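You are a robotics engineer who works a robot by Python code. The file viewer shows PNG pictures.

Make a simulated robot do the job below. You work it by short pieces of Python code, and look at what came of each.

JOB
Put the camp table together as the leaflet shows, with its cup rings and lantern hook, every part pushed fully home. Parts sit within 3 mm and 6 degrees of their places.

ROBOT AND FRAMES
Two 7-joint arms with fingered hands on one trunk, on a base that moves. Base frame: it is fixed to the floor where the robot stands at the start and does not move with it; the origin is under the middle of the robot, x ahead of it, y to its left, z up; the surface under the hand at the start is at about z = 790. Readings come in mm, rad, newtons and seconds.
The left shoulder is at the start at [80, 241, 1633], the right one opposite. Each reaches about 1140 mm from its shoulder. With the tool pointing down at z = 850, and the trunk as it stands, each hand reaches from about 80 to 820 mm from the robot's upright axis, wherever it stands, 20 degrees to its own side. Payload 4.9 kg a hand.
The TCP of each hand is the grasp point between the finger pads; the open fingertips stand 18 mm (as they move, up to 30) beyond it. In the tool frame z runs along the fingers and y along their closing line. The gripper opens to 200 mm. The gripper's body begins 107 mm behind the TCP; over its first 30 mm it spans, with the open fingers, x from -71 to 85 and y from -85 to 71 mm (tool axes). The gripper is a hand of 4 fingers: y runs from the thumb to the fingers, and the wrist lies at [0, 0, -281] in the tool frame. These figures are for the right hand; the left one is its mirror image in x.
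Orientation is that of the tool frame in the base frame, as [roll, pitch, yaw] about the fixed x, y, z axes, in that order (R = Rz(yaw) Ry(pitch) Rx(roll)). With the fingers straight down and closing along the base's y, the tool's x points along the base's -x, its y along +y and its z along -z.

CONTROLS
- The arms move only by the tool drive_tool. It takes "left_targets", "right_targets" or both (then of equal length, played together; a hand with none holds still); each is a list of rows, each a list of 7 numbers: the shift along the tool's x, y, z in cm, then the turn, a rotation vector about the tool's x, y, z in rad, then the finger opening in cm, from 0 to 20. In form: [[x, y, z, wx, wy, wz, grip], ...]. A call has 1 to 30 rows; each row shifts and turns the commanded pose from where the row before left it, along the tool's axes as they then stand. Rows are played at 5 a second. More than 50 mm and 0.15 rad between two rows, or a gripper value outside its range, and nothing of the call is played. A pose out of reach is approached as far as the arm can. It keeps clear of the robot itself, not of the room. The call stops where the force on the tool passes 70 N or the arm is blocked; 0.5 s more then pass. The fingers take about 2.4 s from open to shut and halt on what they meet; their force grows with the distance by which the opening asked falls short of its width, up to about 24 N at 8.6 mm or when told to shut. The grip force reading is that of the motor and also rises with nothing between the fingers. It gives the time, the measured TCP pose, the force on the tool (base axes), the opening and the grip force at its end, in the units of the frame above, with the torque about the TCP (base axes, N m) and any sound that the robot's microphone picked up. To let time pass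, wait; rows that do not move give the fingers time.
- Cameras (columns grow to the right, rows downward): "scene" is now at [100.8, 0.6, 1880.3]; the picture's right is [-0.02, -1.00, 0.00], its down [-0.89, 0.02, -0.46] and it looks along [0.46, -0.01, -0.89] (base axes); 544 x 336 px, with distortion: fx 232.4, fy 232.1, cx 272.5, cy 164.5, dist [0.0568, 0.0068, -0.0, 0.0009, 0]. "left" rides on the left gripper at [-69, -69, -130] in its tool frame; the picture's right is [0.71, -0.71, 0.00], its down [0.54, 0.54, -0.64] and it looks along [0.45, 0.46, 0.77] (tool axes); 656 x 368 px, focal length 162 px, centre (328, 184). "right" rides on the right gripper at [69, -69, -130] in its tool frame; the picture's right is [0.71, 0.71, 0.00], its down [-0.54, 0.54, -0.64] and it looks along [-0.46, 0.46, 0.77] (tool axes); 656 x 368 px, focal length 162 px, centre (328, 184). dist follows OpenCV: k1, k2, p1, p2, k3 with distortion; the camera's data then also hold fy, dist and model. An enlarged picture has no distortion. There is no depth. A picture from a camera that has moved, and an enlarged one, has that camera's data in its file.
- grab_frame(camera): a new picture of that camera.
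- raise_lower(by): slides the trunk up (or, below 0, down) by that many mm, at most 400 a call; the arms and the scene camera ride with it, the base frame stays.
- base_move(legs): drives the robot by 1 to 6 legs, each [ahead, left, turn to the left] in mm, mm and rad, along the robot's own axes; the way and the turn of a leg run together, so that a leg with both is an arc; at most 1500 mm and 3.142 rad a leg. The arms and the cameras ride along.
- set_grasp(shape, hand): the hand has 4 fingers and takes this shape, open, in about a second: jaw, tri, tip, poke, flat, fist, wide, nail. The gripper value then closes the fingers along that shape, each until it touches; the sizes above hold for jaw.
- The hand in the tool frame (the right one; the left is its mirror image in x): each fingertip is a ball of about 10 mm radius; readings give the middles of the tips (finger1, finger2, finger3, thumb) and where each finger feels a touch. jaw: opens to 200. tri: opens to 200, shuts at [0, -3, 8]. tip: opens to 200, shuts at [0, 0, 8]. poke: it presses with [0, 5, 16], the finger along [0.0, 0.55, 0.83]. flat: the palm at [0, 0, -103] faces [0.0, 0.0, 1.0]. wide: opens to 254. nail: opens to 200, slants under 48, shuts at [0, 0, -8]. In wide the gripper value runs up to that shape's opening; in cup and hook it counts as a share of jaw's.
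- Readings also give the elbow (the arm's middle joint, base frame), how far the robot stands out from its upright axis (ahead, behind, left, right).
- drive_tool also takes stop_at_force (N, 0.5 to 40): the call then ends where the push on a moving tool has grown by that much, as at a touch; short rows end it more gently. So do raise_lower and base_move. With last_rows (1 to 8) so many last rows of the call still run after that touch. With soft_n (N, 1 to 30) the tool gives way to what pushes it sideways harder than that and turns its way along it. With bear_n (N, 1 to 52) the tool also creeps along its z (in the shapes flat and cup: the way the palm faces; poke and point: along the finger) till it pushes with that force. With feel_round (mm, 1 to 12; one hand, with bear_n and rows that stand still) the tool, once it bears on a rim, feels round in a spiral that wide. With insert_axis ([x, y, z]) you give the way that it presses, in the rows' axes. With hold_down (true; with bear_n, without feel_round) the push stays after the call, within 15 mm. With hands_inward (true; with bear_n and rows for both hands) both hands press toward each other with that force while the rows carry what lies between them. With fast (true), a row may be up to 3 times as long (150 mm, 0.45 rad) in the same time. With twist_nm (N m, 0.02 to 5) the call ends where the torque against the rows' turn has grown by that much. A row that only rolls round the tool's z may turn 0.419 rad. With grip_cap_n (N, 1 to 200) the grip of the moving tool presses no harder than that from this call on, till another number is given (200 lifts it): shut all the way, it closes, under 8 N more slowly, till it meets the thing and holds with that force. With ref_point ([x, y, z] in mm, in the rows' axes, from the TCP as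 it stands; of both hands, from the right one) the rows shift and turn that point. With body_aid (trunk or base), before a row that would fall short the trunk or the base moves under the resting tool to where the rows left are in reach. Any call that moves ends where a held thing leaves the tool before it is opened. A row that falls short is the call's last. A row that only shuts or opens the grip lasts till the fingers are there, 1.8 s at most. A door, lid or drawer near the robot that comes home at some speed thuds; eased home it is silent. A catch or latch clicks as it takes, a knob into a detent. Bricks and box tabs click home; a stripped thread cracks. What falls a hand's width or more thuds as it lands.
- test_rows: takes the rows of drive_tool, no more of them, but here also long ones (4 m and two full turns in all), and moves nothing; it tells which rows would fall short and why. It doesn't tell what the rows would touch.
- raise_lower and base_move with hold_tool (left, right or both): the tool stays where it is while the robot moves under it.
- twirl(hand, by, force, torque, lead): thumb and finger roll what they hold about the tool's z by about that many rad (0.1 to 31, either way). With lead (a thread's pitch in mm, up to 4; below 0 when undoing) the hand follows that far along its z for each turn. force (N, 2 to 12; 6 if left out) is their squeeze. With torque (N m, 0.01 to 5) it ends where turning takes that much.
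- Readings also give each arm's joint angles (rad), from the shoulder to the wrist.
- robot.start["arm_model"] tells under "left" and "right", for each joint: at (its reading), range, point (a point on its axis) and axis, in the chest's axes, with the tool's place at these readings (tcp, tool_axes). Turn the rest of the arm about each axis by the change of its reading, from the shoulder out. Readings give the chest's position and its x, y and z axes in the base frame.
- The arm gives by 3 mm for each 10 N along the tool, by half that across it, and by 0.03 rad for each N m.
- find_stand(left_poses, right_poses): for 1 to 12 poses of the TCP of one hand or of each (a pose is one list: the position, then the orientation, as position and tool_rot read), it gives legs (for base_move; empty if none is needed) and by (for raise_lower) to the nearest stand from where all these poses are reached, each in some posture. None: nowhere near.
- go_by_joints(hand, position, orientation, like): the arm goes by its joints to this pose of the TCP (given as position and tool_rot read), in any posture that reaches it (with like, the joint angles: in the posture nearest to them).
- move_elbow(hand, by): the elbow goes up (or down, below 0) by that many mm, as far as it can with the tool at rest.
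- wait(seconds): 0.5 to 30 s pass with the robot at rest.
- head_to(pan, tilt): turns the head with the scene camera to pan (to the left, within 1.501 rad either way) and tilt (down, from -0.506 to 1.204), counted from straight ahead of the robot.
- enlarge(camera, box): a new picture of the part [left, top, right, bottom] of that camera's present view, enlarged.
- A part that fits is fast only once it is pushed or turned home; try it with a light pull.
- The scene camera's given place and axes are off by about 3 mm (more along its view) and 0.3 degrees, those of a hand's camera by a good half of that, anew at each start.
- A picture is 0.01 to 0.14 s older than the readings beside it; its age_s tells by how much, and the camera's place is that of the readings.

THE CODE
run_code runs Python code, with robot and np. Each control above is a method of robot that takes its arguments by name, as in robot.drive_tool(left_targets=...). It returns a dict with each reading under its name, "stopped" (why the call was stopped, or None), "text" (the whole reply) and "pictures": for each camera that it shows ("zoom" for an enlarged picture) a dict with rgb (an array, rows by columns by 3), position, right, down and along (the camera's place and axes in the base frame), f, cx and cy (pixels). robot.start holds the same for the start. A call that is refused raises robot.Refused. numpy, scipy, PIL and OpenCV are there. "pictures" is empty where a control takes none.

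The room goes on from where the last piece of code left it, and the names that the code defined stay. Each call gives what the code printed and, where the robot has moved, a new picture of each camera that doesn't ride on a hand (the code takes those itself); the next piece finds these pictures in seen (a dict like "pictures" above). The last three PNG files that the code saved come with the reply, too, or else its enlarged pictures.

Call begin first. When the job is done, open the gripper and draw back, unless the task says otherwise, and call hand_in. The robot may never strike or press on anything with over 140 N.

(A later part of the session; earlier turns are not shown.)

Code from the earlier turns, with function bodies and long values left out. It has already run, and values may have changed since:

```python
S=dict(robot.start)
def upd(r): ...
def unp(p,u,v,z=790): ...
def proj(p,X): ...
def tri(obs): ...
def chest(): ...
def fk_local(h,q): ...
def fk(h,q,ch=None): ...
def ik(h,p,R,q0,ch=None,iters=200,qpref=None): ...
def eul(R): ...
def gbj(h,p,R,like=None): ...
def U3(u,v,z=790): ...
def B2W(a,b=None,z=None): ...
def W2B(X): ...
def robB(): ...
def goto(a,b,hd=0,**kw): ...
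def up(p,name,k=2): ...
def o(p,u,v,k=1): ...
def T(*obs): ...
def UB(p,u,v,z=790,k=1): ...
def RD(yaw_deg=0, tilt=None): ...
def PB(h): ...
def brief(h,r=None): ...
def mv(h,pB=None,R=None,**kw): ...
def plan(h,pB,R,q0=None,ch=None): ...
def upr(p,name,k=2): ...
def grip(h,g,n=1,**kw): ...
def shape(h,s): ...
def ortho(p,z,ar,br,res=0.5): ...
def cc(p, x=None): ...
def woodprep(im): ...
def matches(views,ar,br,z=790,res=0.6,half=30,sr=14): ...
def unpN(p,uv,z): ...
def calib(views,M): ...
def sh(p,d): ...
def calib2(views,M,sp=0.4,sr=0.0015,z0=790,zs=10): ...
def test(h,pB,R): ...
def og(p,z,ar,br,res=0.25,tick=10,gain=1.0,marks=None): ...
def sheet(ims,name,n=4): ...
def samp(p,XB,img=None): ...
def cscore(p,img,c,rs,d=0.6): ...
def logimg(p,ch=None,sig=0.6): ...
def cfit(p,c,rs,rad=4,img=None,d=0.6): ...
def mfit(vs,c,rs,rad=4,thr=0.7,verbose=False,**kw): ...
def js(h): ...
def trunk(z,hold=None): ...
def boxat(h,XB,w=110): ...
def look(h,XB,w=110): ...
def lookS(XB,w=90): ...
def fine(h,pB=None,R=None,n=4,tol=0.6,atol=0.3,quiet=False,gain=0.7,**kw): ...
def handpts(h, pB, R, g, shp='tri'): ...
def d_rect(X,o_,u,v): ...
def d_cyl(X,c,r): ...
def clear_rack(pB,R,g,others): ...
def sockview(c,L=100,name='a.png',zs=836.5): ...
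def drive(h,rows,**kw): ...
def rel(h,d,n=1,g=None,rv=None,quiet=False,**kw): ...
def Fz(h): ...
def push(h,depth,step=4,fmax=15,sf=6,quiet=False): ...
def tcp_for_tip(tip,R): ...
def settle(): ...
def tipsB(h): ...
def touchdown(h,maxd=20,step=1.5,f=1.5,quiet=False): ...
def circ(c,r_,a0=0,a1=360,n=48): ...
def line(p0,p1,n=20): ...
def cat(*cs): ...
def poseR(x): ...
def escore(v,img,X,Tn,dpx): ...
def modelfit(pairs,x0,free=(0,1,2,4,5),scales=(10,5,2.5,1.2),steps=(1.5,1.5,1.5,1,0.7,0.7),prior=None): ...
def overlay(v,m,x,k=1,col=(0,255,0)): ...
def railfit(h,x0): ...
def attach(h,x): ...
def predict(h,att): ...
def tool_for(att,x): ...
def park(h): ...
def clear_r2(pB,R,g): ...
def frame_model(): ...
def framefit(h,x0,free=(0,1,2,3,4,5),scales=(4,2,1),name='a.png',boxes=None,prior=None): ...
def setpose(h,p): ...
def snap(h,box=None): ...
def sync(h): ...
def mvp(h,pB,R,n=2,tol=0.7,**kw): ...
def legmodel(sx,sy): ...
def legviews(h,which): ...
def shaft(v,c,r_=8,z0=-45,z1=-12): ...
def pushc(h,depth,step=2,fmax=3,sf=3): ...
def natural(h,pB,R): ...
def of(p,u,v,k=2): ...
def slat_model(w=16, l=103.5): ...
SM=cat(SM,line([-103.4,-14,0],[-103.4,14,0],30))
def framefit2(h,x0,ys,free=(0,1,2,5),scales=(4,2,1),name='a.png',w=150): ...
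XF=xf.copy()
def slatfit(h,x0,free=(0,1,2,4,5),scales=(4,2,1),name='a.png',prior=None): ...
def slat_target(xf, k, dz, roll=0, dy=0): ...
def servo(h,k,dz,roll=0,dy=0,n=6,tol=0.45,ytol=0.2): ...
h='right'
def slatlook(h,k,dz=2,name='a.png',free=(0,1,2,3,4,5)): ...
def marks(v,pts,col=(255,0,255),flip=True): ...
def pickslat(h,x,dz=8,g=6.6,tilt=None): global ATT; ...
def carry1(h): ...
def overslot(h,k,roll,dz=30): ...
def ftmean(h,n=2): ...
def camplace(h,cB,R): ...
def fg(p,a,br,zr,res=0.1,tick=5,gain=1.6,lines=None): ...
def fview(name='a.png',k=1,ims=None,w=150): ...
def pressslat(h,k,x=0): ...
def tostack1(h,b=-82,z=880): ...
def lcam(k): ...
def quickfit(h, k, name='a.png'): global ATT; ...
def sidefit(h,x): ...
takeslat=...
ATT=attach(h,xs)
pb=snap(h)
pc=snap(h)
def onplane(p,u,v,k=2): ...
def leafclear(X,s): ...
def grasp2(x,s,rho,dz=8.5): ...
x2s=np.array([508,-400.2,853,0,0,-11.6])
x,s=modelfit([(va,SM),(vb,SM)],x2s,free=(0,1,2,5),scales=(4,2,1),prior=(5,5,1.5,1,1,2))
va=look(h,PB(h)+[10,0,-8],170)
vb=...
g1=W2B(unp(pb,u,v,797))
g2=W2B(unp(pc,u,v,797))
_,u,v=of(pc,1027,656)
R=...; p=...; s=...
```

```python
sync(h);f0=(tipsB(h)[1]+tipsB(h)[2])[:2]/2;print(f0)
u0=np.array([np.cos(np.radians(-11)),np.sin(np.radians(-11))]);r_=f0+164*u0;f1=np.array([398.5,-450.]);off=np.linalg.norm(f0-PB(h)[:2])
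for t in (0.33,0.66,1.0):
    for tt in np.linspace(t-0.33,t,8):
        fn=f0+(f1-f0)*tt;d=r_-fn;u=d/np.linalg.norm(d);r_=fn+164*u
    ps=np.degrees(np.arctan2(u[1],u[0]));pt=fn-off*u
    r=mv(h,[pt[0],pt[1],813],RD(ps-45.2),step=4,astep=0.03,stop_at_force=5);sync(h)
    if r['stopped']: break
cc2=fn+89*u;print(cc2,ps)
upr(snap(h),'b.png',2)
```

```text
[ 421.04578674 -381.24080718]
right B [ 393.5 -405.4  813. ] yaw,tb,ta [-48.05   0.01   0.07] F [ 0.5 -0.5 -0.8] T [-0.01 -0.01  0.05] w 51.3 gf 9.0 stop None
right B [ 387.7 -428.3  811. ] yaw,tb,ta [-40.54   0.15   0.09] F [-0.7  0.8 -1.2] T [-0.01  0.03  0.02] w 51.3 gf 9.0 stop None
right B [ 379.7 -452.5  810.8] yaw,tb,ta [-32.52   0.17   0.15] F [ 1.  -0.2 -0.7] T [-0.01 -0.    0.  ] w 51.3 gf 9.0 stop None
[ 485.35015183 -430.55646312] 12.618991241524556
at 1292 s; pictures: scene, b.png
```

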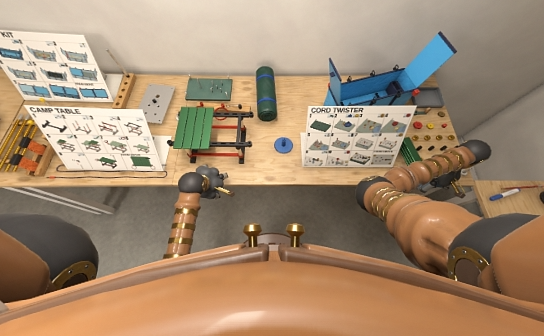

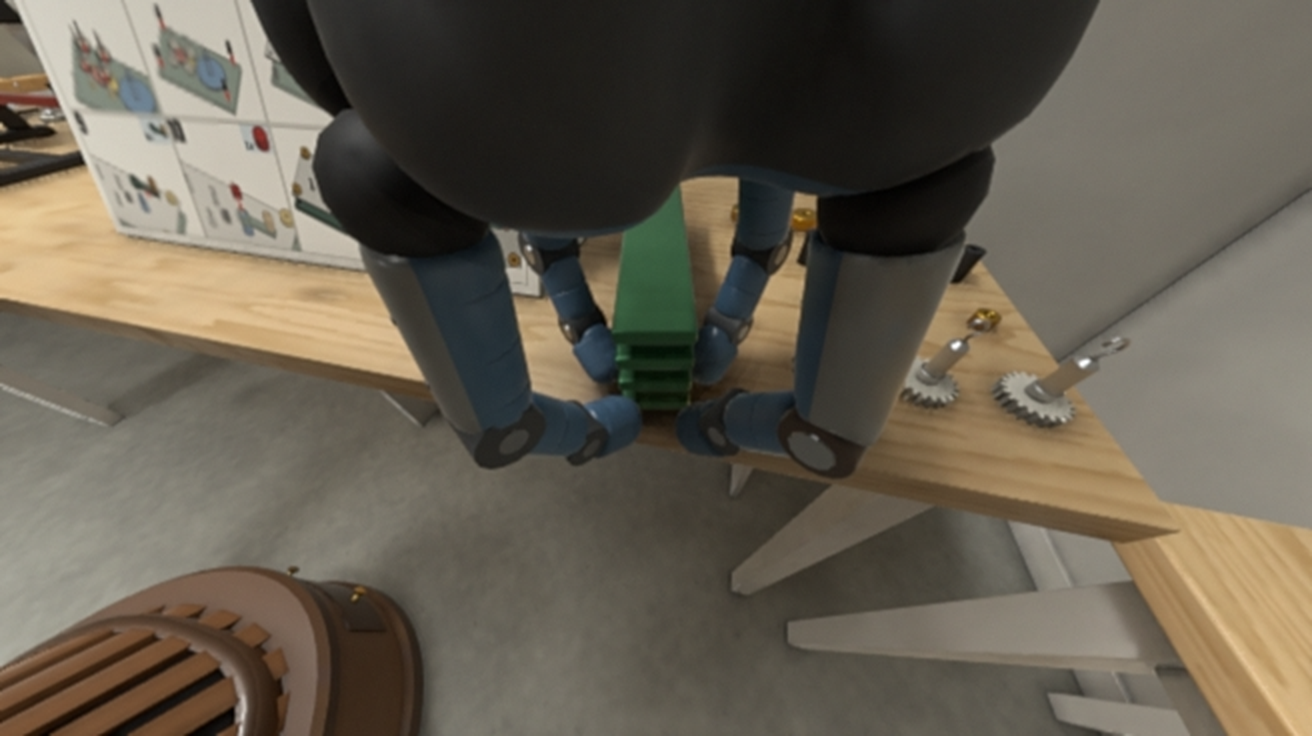

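```python
rel(h,[0,0,-0.7],1);grip(h,6.7,4);brief(h)
rel(h,[0,0,85],6,stop_at_force=3)
x=np.array([485.4,-430.6,853,0,0,12.6])
mvp(h,[470,-440,900],RD(12.6-45),n=1,stop_at_force=3);js(h)
x,vs=slatfit(h,x,free=(0,1,5),prior=(6,6,2,1,1,3));upr(snap(h),'b.png',2)
for s in (0,8):
    p,R=grasp2(x,s,0);print(s,min(leafclear(*handpts('right',p+[0,0,dz],R,62)) for dz in range(0,120,4)))
```

```text
right B [ 379.5 -452.4  810.7] yaw,tb,ta [-32.52   0.16   0.06] F [ 1.  -0.9  0.1] T [ 0.02 -0.01  0.  ] w 51.3 gf 8.7 stop None
right B [ 379.4 -452.4  810.6] yaw,tb,ta [-32.52   0.16   0.06] F [ 0.2 -0.1  0.2] T [ 0.03 -0.03  0.  ] w 67.7 gf 0.0 stop None
right B [ 380.6 -452.8  896.4] yaw,tb,ta [-32.52   0.26   0.13] F [-0.   0.1 -0.1] T [ 0.01 -0.01  0.01] w 67.7 gf 0.0 stop None
right B [ 469.9 -440.4  903.6] yaw,tb,ta [-32.11  -0.09  -0.23] F [-0.9  0.5  0.3] T [-0.04 -0.02 -0.02] w 67.7 gf 0.2 stop None
right [0.052, 0.574, 1.091, 1.354, -0.501, -1.628, -2.119] elbow [ 260.  -76. 1196.]
slat [ 479.99 -430.23  853.      0.      0.     12.82] 0.23 rel [ 10.1  10.2 -50.6]
0 9.028599321585425
8 13.267349706737832
at 1305 s; pictures: scene, a.png, b.png
```

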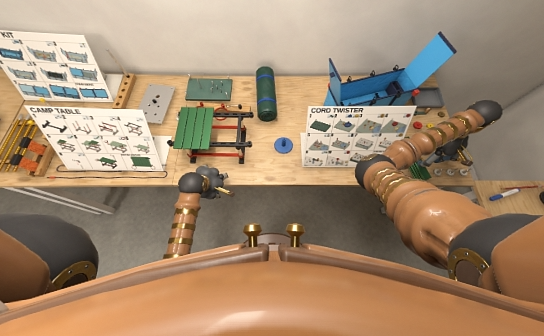

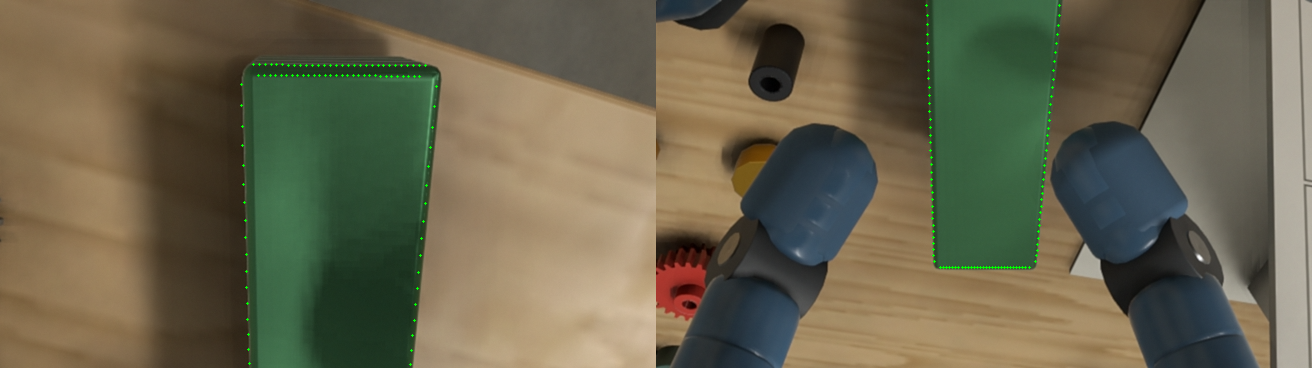

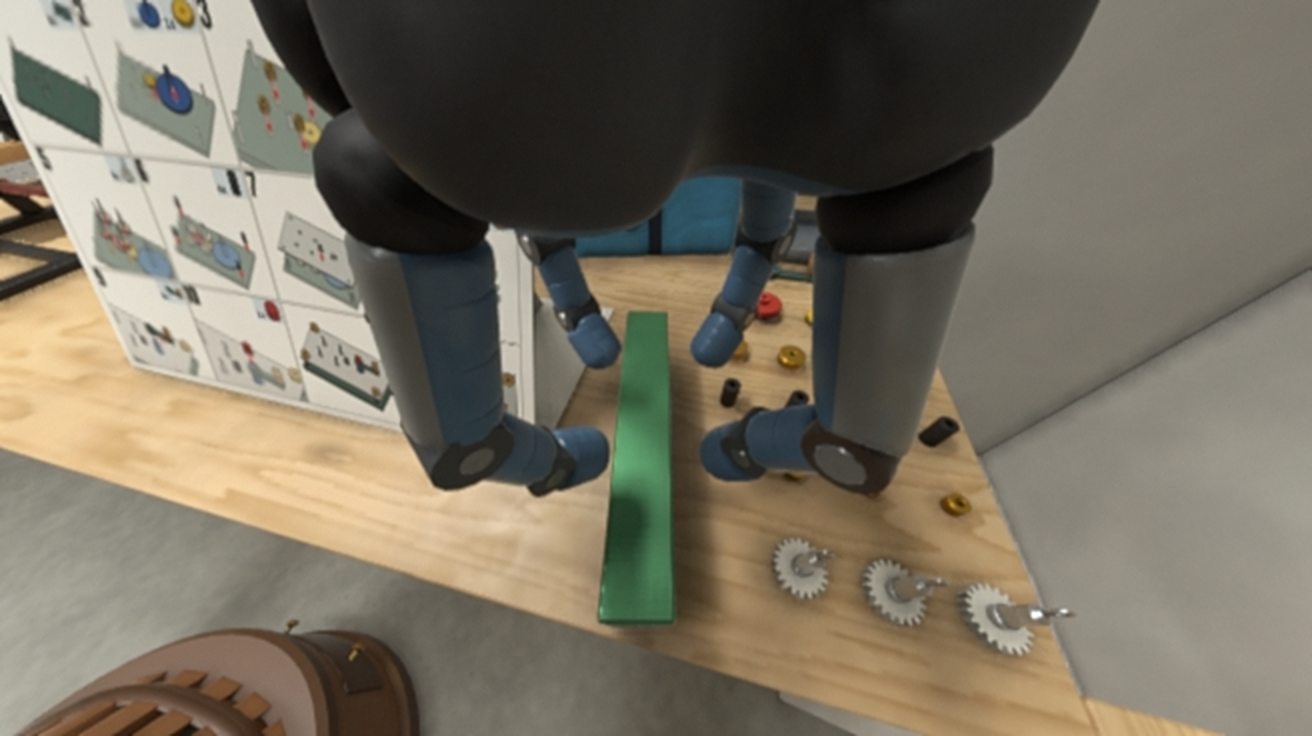

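```python
x2=pickslat(h,x,dz=8.5,g=6.3)
if x2 is not None and np.linalg.norm((x2[:2]-PB(h)[:2]))<1.8: xs=takeslat(h,x2)
```

```text
right B [ 480.4 -429.8  880. ] yaw,tb,ta [-32.18  -0.22   0.33] F [-0.6 -0.5  0.2] T [ 0.04 -0.03  0.03] w 62.3 gf 0.0 stop None
slat [ 480.58 -430.94  853.      0.      0.     12.56] 0.236 rel [  0.2  -1.1 -27. ]
right B [ 480.1 -431.1  861.5] yaw,tb,ta [-32.13   0.03   0.45] F [ 0.8 -0.8 -0.3] T [ 0.   -0.05 -0.01] w 62.3 gf 0.0 stop None
slat [ 479.8  -430.37  853.      0.      0.     12.77] 0.244 rel [-0.3  0.8 -8.5]
right B [ 479.3 -431.2  860.8] yaw,tb,ta [-32.29   0.02   0.39] F [ 0.2 -0.1 -0.5] T [-0.01  0.01  0.01] w 50.6 gf 9.5 stop None
[[ 450.6 -410.7  853. ]
 [ 496.5 -401.8  853.6]
 [ 508.1 -450.8  853. ]
 [ 461.4 -459.2  852.8]]
right B [ 479.  -430.2  878.1] yaw,tb,ta [-32.29   0.02   0.39] F [-0.  -0.3  0.2] T [0.03 0.02 0.04] w 51.9 gf 8.5 stop None
slat [ 480.08 -431.11  868.41   -0.1     0.05   11.95] 0.19 rel [ 0.4  0.9 -8.5]
[0.1 0.9 8.5]
at 1317 s; pictures: scene, a.png
```

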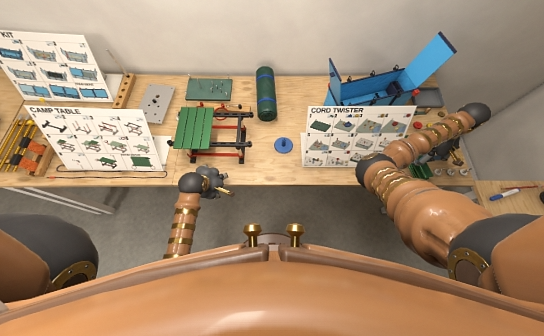

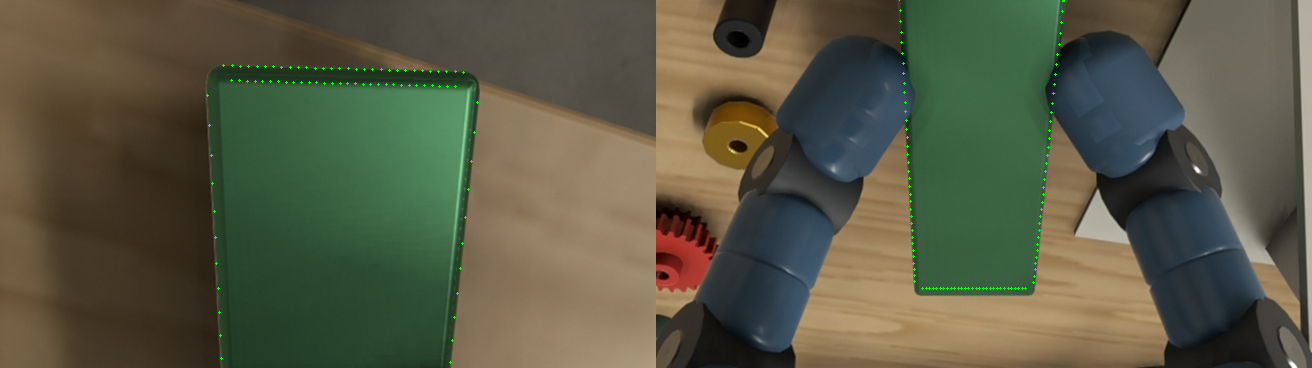

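```python
def carry2(h):
    mv(h,[465,-440,905],None,quiet=True,stop_at_force=4);mv(h,[385,-440,950],RD(-45),quiet=True);mv(h,[400,-200,960],RD(-55),quiet=True)
    mv(h,[430,80,980],RD(-55),quiet=True);mv(h,[500,250,1010],RD(-50),quiet=True);js(h)
carry2(h);sync(h)
xs,_=slatfit(h,predict(h,ATT),free=(0,1,2,5),prior=(3,3,3,1,2,2),scales=(3,1.5,1),name=None);ATT=attach(h,xs);print(ATT[0].round(1))
lcam(4);overslot(h,4,12);js(h)
xs,xf=servo(h,4,13,12,-3.0,tol=0.55,ytol=0.35,n=5)
sheet([fview(k=4)],'b.png',1)
```

```text
right [-1.459, 0.894, 1.58, 1.723, -0.899, -1.653, -0.937] elbow [  91.  318. 1278.]
slat [ 503.81  251.46 1001.36   -0.5    -0.17   -6.07] 0.25 rel [ 1.3  0.6 -6.7]
[-0.3  1.4  6.7]
right B [575.5 453.5 989.8] yaw,tb,ta [-44.8   -0.16  12.32] F [-0.1 -0.  -0.5] T [ 0.    0.   -0.02] w 51.3 gf 9.1 stop None
right [-1.257, 1.033, 1.478, 1.18, -0.82, -1.435, -0.756] elbow [ 169.  332. 1335.]
  slat-home [-0.28  0.07 29.1 ] roll,pitch [11.78  0.08] dyaw 0.16 | frame [575.5 472.5 945.4   0.    0.   -0.7] s 0.22 0.2
  slat-home [ 1.16 -3.29 13.13] roll,pitch [12.24  0.18] dyaw 0.13 | frame [577.6 472.6 945.3   0.    0.   -0.9] s 0.24 0.21
  slat-home [-0.38 -3.18 13.06] roll,pitch [12.21 -0.19] dyaw 0.0 | frame [577.2 473.  946.2   0.    0.   -0.9] s 0.24 0.2
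at 1334 s; pictures: scene, a.png, b.png
```

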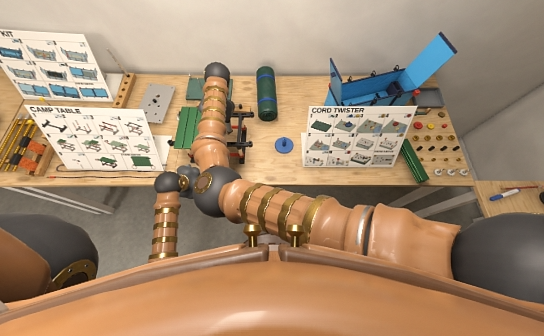

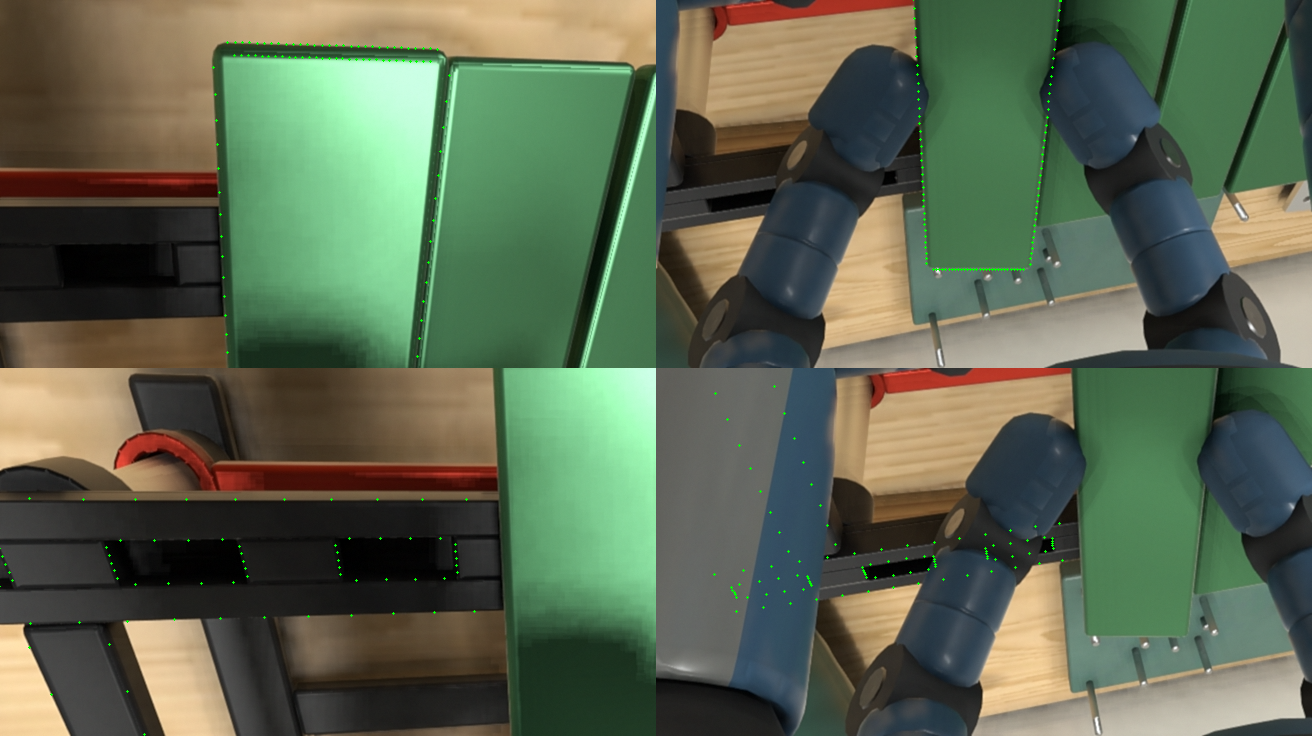

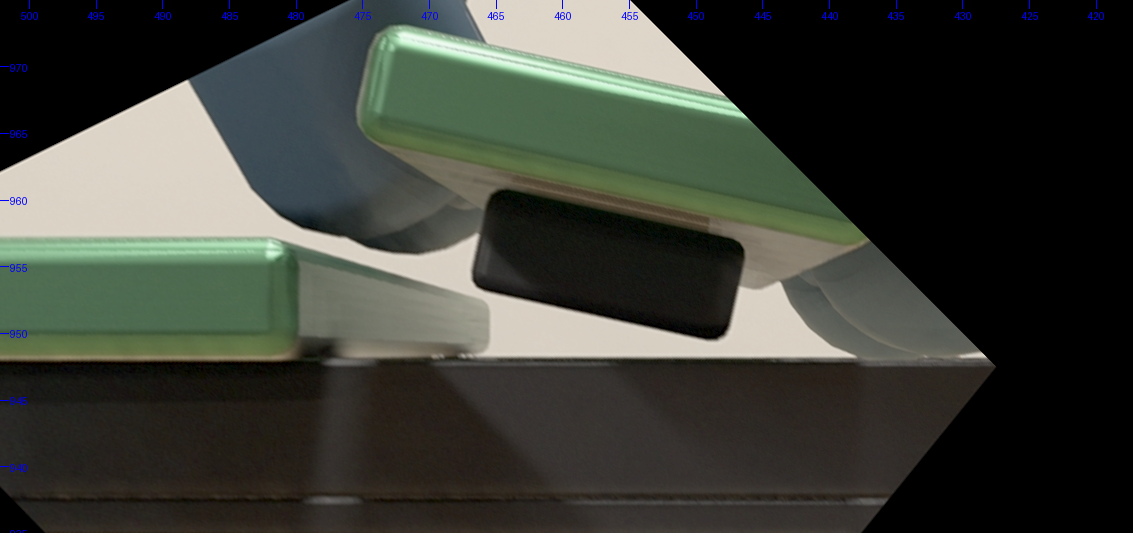

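```python
ATT=(np.array([ATT[0][0],ATT[0][1],8.5]),ATT[1])
xs,xf=quickfit(h,4);e=poseR(XF).T@(xs[:3]-xf[:3])
rel(h,[-e[0]*0.8,-0.5,0],1,quiet=True)
pushc(h,5,step=1.25,fmax=1.5,sf=2.5);xs,xf=quickfit(h,4)
sheet([fview(k=4)],'b.png',1)
```

```text
slat-home [-0.63 -2.55 11.44] roll,pitch [12.22 -0.2 ] dyaw 0.16 | frame [577.3 473.  946.2   0.    0.   -0.9] s 0.21 0.2
  z [574.5 449.9 971.8] F [-0.5  0.7 -0.1] T [ 0.   -0.01  0.02] 
  z [575.5 449.3 971.2] F [0.1 0.6 0.6] T [-0.01 -0.01  0.  ] 
  z [576.4 449.3 969.1] F [0.8 0.5 0.9] T [ 0.    0.   -0.02] 
  z [574.7 448.3 969.5] F [0.3 0.9 0.8] T [ 0.02 -0.03 -0.02] 
  slat-home [-0.71 -3.08  7.25] roll,pitch [12.16 -0.16] dyaw 0.05 | frame [577.  472.5 946.1   0.    0.   -0.8] s 0.21 0.19
at 1338 s; pictures: scene, a.png, b.png
```

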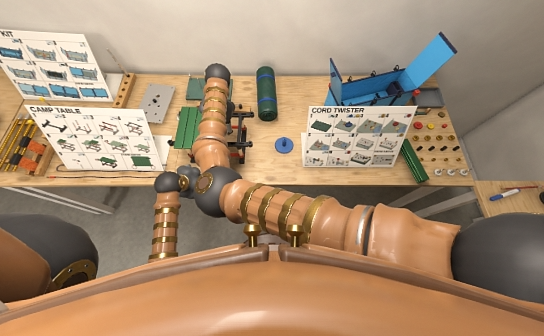

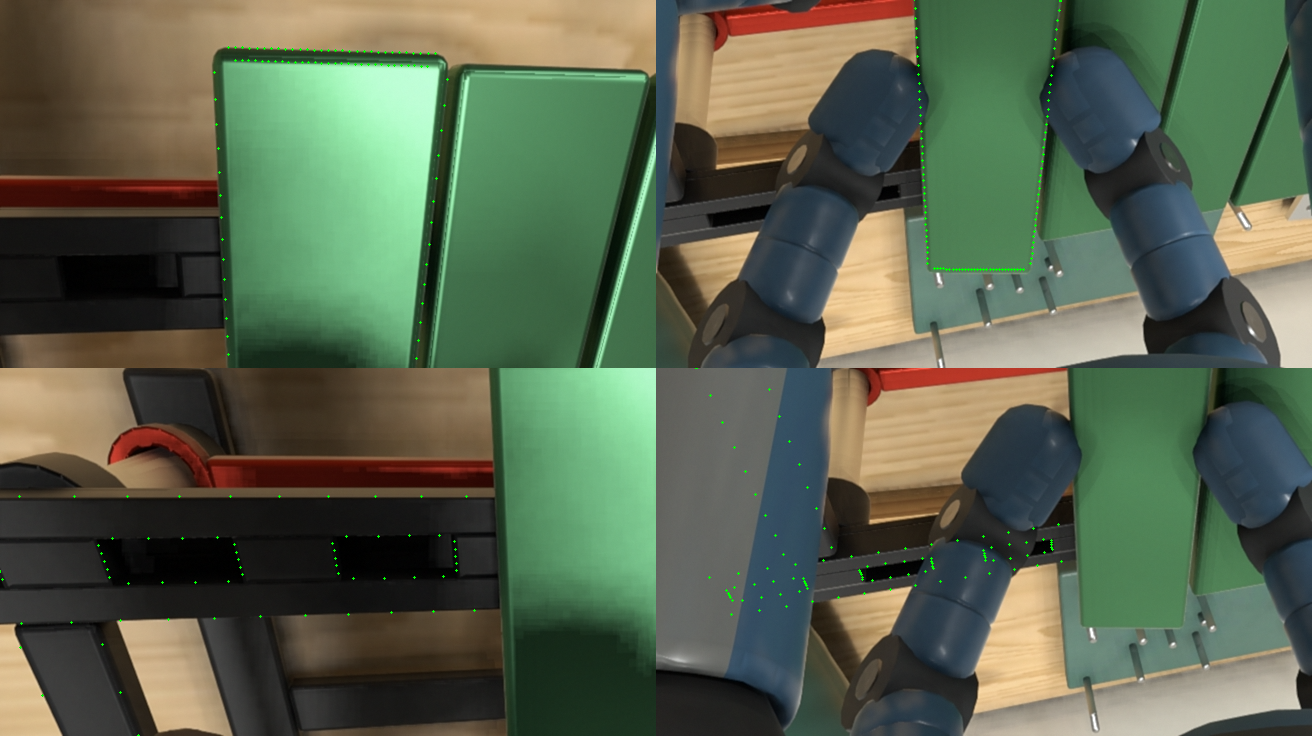

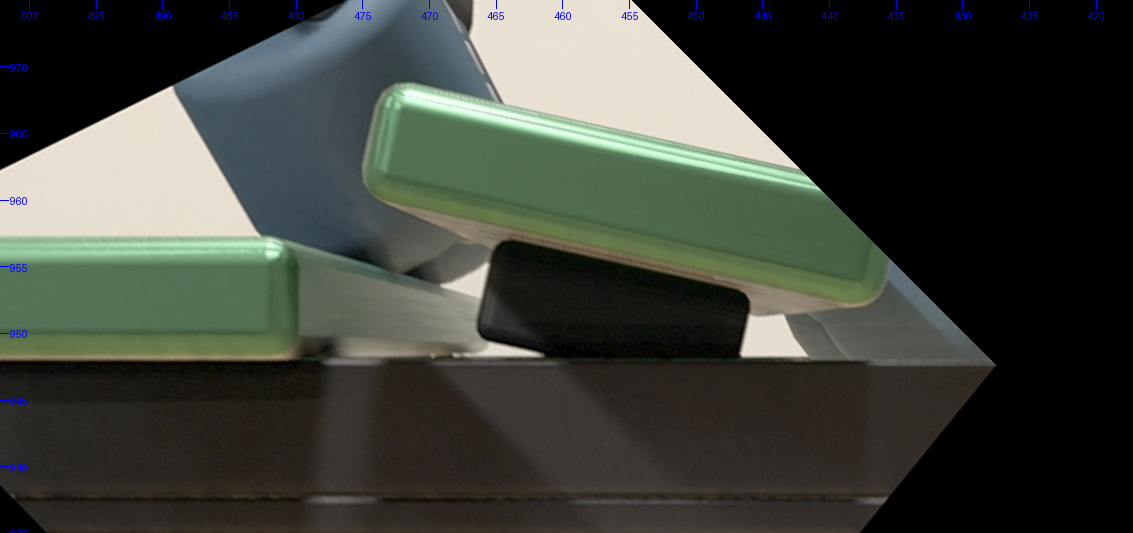

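```python
rel(h,[0.4,0,0],1,quiet=True);grip(h,6.4,4);rel(h,[0,0,12],2);sheet([fview(k=4)],'b.png',1)
```

```text
right B [573.8 449.3 981.3] yaw,tb,ta [-44.62  -0.52  12.65] F [-0.7 -0.3 -0.2] T [ 0.01  0.02 -0.01] w 63.8 gf 0.0 stop None
at 1341 s; pictures: scene, b.png
```

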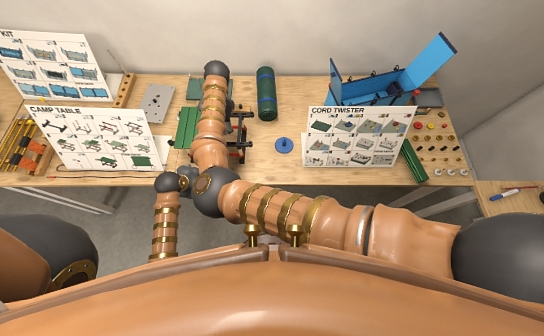

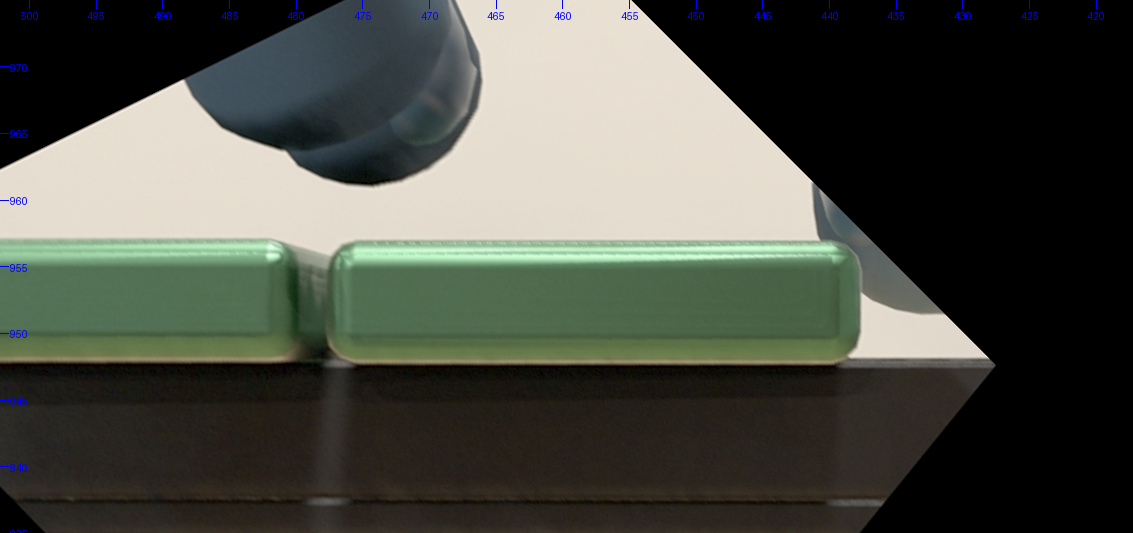

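```python
print(pressslat(h,4))
upd(robot.move_elbow(hand=h,by=-150));js(h)
def tostack2(h,zt):
    grip(h,6.3,2)
    mv(h,[510,250,1010],RD(-50),quiet=True);mv(h,[440,50,980],RD(-55),quiet=True);mv(h,[410,-200,960],RD(-55),quiet=True);mv(h,[400,-440,940],RD(-40),quiet=True);js(h)
    mvp(h,[472,-438,zt+50],RD(12.7-45),n=1,stop_at_force=3);js(h)
    x,vs=slatfit(h,[480,-430.5,zt,0,0,12.7],free=(0,1,5),prior=(6,6,2,1,1,3))
    p,R=grasp2(x,0,0);print('clear',min(leafclear(*handpts('right',p+[0,0,dz],R,62)) for dz in range(0,120,4)));return x
x=tostack2(h,837);upr(snap(h),'b.png',2)
```

```text
right B [576.2 453.7 980.2] yaw,tb,ta [-45.62   0.03   0.09] F [-0.6 -0.1 -0.8] T [-0.03 -0.01  0.  ] w 5.3 gf 0.0 stop None
  z [576.3 454.4 978.7] F [-0.1  0.5 -0.6]
  z [575.5 452.6 977. ] F [ 0.2 -0.4 -0.3]
  z [577.2 452.9 976.1] F [-0.2  0.3  1. ]
  >> heard: snap
  z [577.1 453.1 975.7] F [-0.2 -0.7  1.2]
  z [575.9 454.  974.1] F [ 1.6 -0.5  3.9]
  z [575.7 453.9 974.3] F [ 0.2 -0.8  8.1]
['snap']
right [-0.803, 0.724, 0.197, 1.018, -0.133, -1.728, -0.147] elbow [ 240.  206. 1251.]
right [-1.497, -0.522, 1.936, 1.588, 0.487, -1.765, -1.26] elbow [  25. -261. 1179.]
right B [ 467.6 -435.2  888.1] yaw,tb,ta [-32.06   0.28   0.17] F [ 0.1 -0.3  0.1] T [-0.02  0.02  0.02] w 62.0 gf 0.0 stop None
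right [-1.71, -0.611, 1.95, 1.326, 0.562, -1.581, -1.325] elbow [  81. -285. 1199.]
slat [ 478.61 -430.34  837.      0.      0.     12.63] 0.242 rel [ 11.    4.9 -51.1]
clear 8.290551441641952
at 1368 s; pictures: scene, a.png, b.png
```

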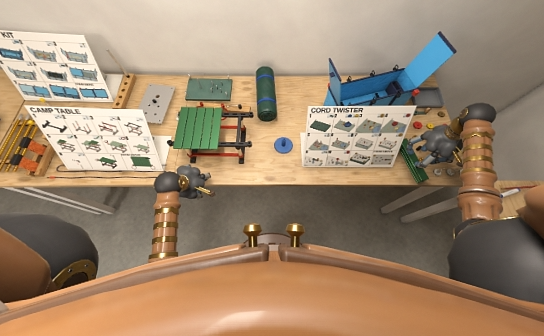

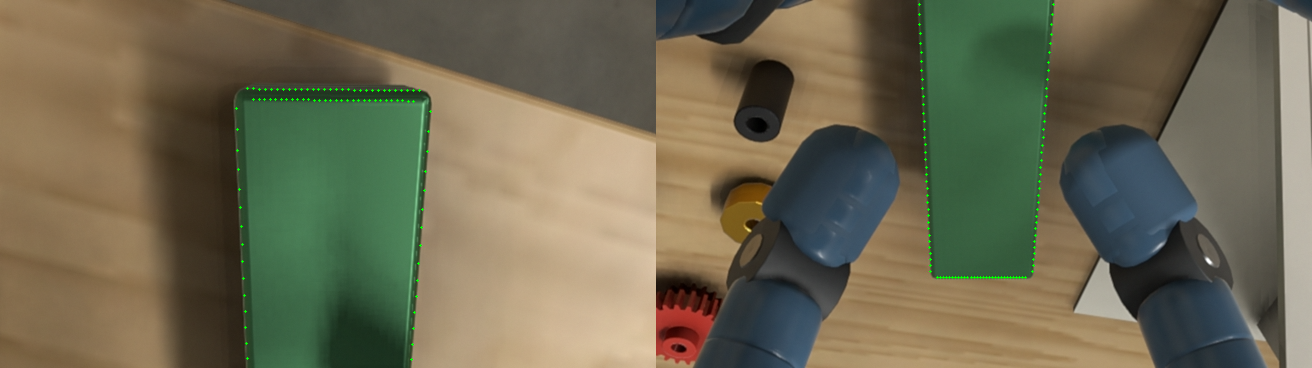

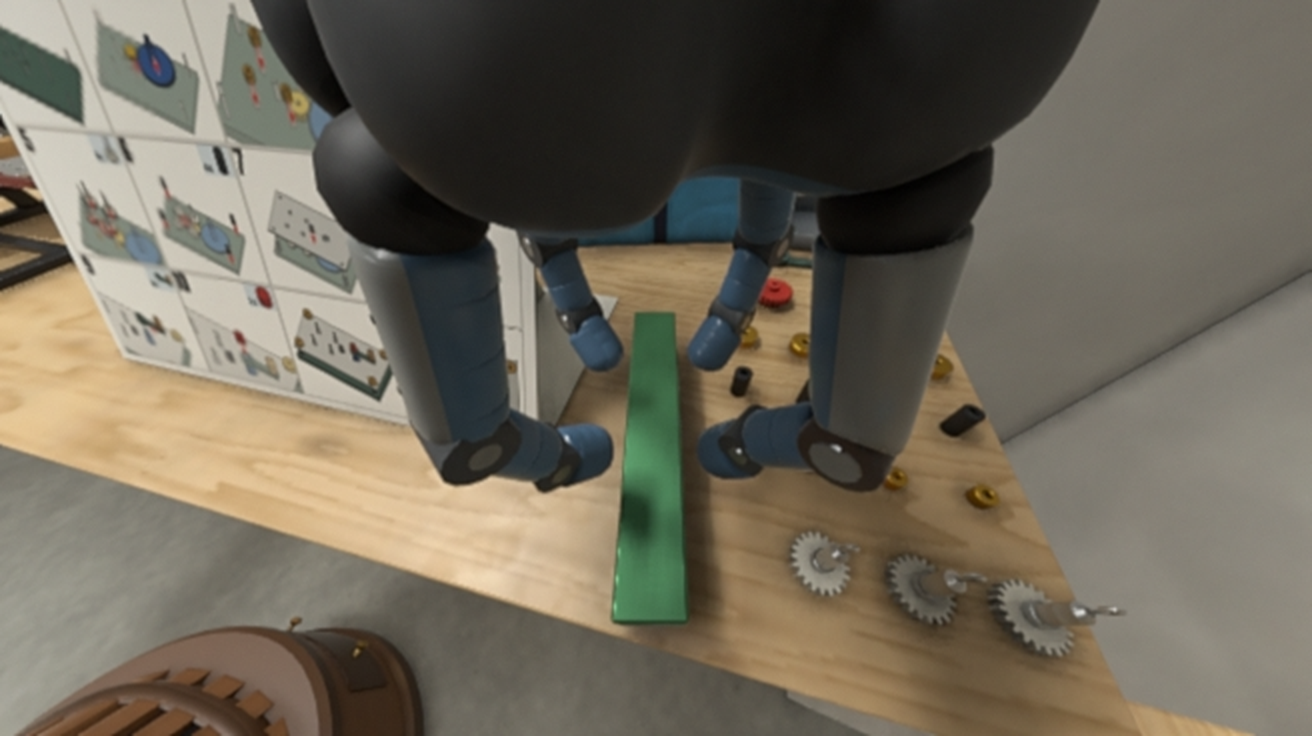

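```python
x2=pickslat(h,x,dz=8.5,g=6.3);js(h)
if x2 is not None and np.linalg.norm((x2[:2]-PB(h)[:2]))<1.8: xs=takeslat(h,x2)
```

```text
right B [ 476.5 -428.6  864.2] yaw,tb,ta [-32.27   0.02   0.17] F [ 0.4 -0.3  0.7] T [-0.   -0.03 -0.02] w 62.0 gf 0.1 stop None
slat [ 479.02 -430.51  837.      0.      0.     12.67] 0.214 rel [  2.5  -1.9 -27.2]
right B [ 479.6 -430.6  845. ] yaw,tb,ta [-32.31   0.08  -0.36] F [ 0.  -0.5  0.6] T [0.03 0.04 0.01] w 62.0 gf 0.1 stop None
slat [ 479.74 -430.68  837.      0.      0.     12.64] 0.229 rel [ 0.1 -0.1 -8. ]
right [-1.758, -0.627, 1.906, 1.21, 0.585, -1.461, -1.304] elbow [  94. -286. 1206.]
right B [ 478.1 -430.   845.9] yaw,tb,ta [-32.29  -0.07  -0.42] F [-0.1 -0.6 -1. ] T [0.   0.   0.05] w 52.0 gf 9.1 stop None
[[ 453.1 -413.4  839.6]
 [ 493.3 -402.   839.2]
 [ 501.8 -447.7  840.4]
 [ 461.6 -457.4  840. ]]
right B [ 478.2 -429.8  861.3] yaw,tb,ta [-32.29  -0.07  -0.42] F [2.  0.5 1.3] T [-0.02 -0.03 -0.02] w 51.8 gf 8.9 stop None
slat [ 478.85 -429.71  852.42    0.01   -0.01   13.03] 0.151 rel [ 1.2 -0.9 -7.9]
[-1.4 -0.   7.9]
at 1379 s; pictures: scene, a.png
```

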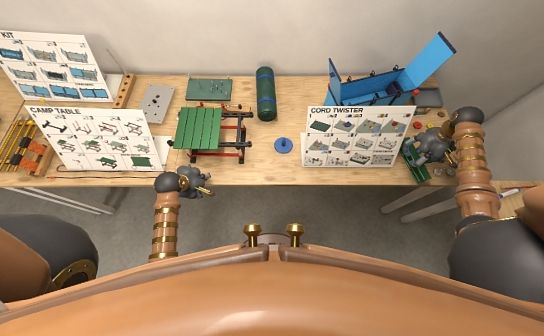

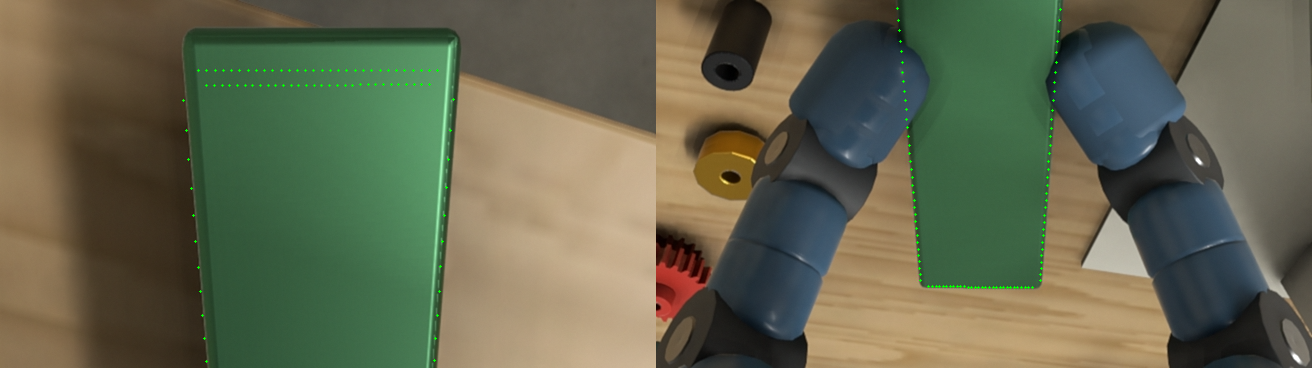

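```python
print(ftmean(h));sync(h);print(tipsB(h).round(1),S['right_touch'],S['right_gripper_width'])
x0=predict(h,ATT);x0[:3]+=poseR(x0)@[-3,0,0]
xs,_=slatfit(h,x0,free=(0,1,2,4,5),prior=(6,3,6,1,3,2),scales=(6,3,1.5,1));upr(snap(h),'b.png',2)
up(lookS(np.array([480,-430,840.]),70),'c.png',2)
```

```text
(array([-0.2824538 ,  0.07224853,  0.25      ]), array([-0.01151414, -0.01387172,  0.01      ]))
[[ 452.5 -411.1  853.5]
 [ 492.8 -400.8  852.8]
 [ 502.8 -446.   854.7]
 [ 461.2 -456.2  854.4]] [[26.9, -4.1, 6.9], [-2.9, 26.3, 6.5], [-28.9, 1.6, 6.1], [3.1, -28.5, 5.7]] 51.2
slat [ 475.04 -430.51  854.22    0.01   -0.54   13.01] 0.245 rel [-2.6 -1.7 -6.1]
at 1380 s; pictures: scene, a.png, b.png, c.png
```

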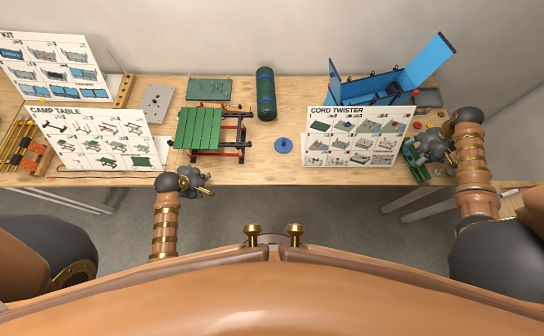

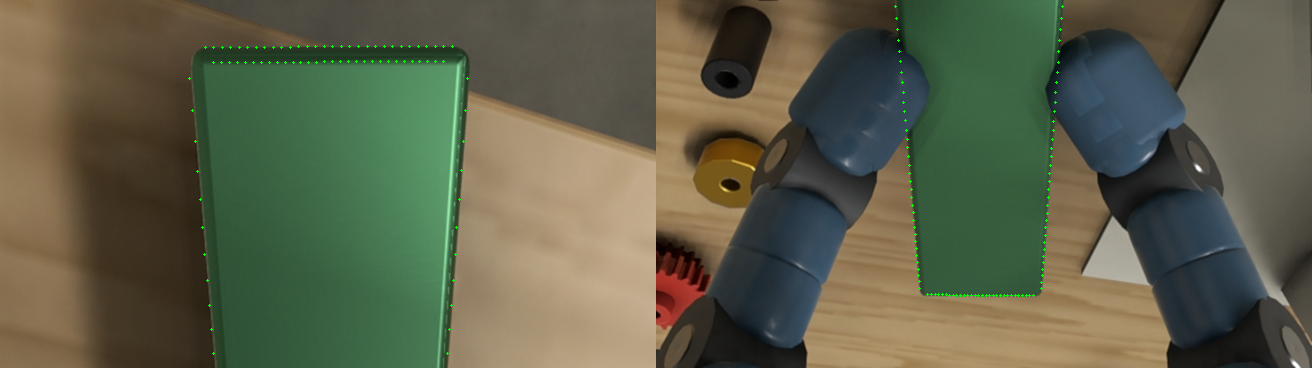

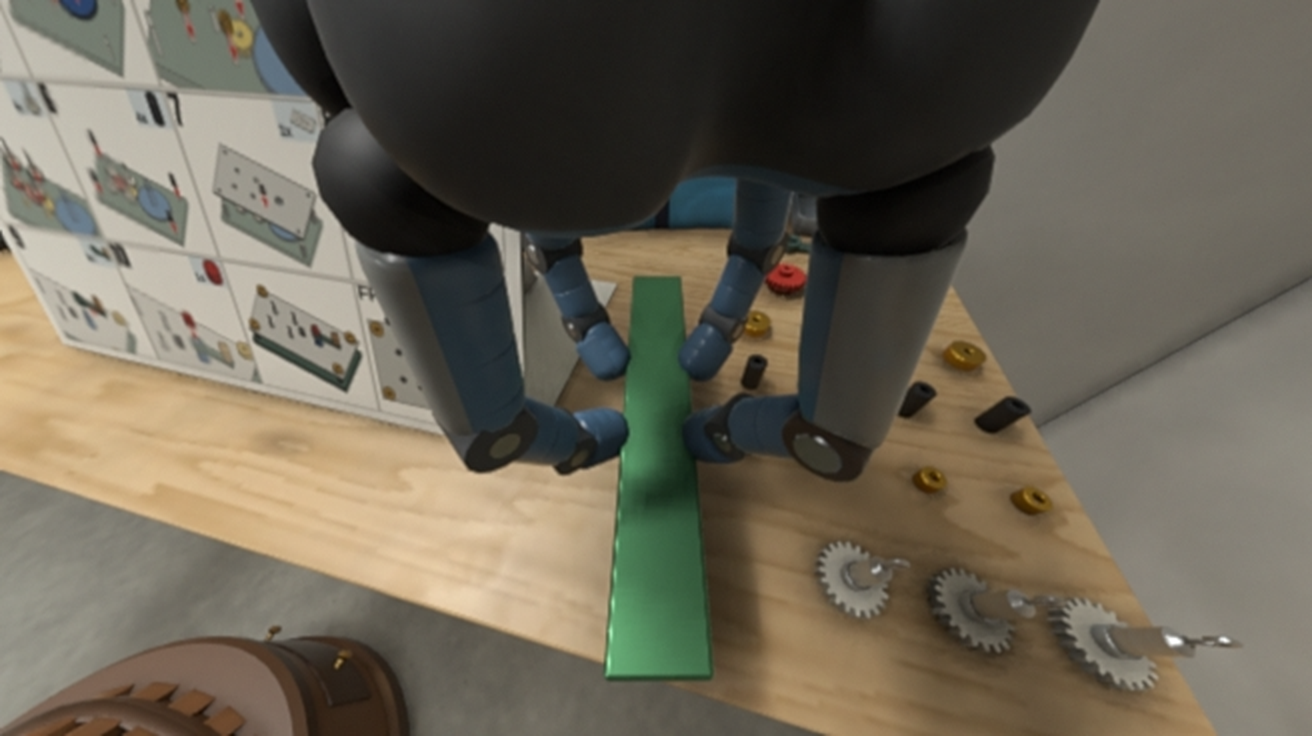

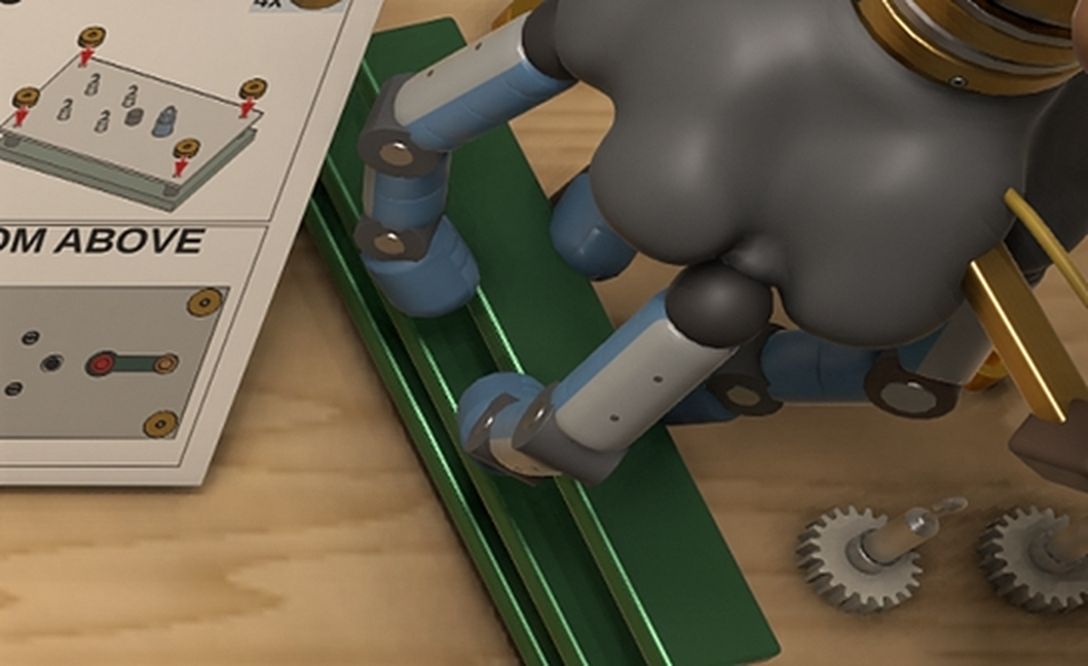

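```python
rel(h,[2,0,-11],3,stop_at_force=2.5)
pushc(h,8,step=1.25,fmax=0.9,sf=2)
grip(h,6.5,4);brief(h);rel(h,[0,0,14],2)
x,vs=slatfit(h,[478,-430.5,837,0,0,12.8],free=(0,1,5),prior=(6,6,2,1,1,3),scales=(6,3,1.5,1))
```

```text
right B [ 480.8 -430.4  850. ] yaw,tb,ta [-32.29  -0.07  -0.42] F [-0.4  0.3 -0.8] T [0.02 0.02 0.01] w 51.2 gf 9.5 stop None
  z [ 480.8 -430.2  848.6] F [ 0.4 -0.2 -0.3] T [-0.01  0.01 -0.04] 
  z [ 480.7 -430.1  848.1] F [-0.4 -0.2 -0.5] T [ 0.    0.03 -0.03] 
  z [ 481.8 -429.7  845.3] F [ 0.6  0.4 -0.8] T [-0.01  0.04 -0.03] 
  z [ 481.7 -429.9  845.2] F [-0.2  0.2  0. ] T [-0.02 -0.01 -0.03] 
  z [ 482.7 -430.1  845.8] F [-0.1 -0.2  0.2] T [-0.02  0.03  0.01] 
  z [ 481.9 -428.4  844. ] F [-0.1 -0.9  1.6] T [-0.03  0.05  0.01] STOP
right B [ 478.7 -429.9  843. ] yaw,tb,ta [-32.23   0.1   -0.38] F [-0.3 -0.5 -1.1] T [-0.01 -0.03  0.01] w 66.4 gf 0.1 stop None
right B [ 480.3 -431.9  858. ] yaw,tb,ta [-32.23   0.01  -0.44] F [ 0.6 -0.1 -0.1] T [0.06 0.05 0.02] w 66.4 gf 0.1 stop None
slat [ 479.09 -432.    837.      0.      0.     12.7 ] 0.234 rel [ -2.8  -1.6 -21.6]
at 1389 s; pictures: scene, a.png
```

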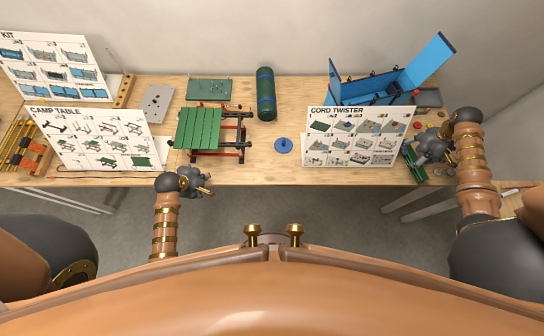

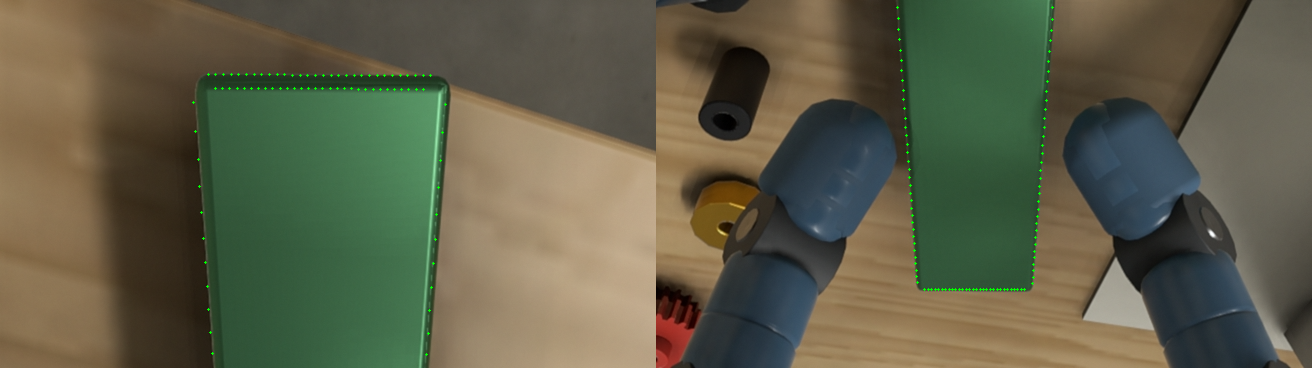

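```python
x2=pickslat(h,x,dz=7.2,g=6.3);js(h)
if x2 is not None and np.linalg.norm((x2[:2]-PB(h)[:2]))<1.8: xs=takeslat(h,x2)
```

```text
right B [ 478.8 -431.5  863.6] yaw,tb,ta [-32.61   0.03   0.2 ] F [-0.2  0.3  0.3] T [ 0.    0.   -0.01] w 63.1 gf 0.1 stop None
slat [ 480.   -431.24  837.      0.      0.     12.49] 0.201 rel [  1.2   0.3 -26.6]
right B [ 480.1 -431.1  843.3] yaw,tb,ta [-32.69  -0.05  -0.02] F [-1.1 -1.2  0.6] T [ 0.02  0.02 -0.01] w 63.1 gf 0.0 stop None
slat [ 478.48 -431.45  837.      0.      0.     12.73] 0.226 rel [-1.6 -0.4 -6.3]
right [-1.758, -0.642, 1.885, 1.194, 0.611, -1.445, -1.29] elbow [  97. -290. 1210.]
right B [ 479.1 -432.2  842. ] yaw,tb,ta [-32.81   0.1   -0.05] F [ 0.1 -0.2  0.6] T [0.01 0.   0.  ] w 51.1 gf 9.2 stop None
[[ 451.8 -412.2  833.6]
 [ 496.7 -402.7  834.7]
 [ 508.3 -452.   835.8]
 [ 459.9 -461.3  833.5]]
right B [ 479.3 -430.8  859.7] yaw,tb,ta [-32.81   0.1   -0.05] F [ 0.3  0.2 -1.2] T [-0.02  0.02  0.  ] w 51.4 gf 9.1 stop None
slat [ 480.14 -431.44  853.63    0.02   -0.08   12.18] 0.189 rel [-0.7 -0.1 -6.2]
[ 0.5 -0.4  6.2]
at 1399 s; pictures: scene, a.png
```

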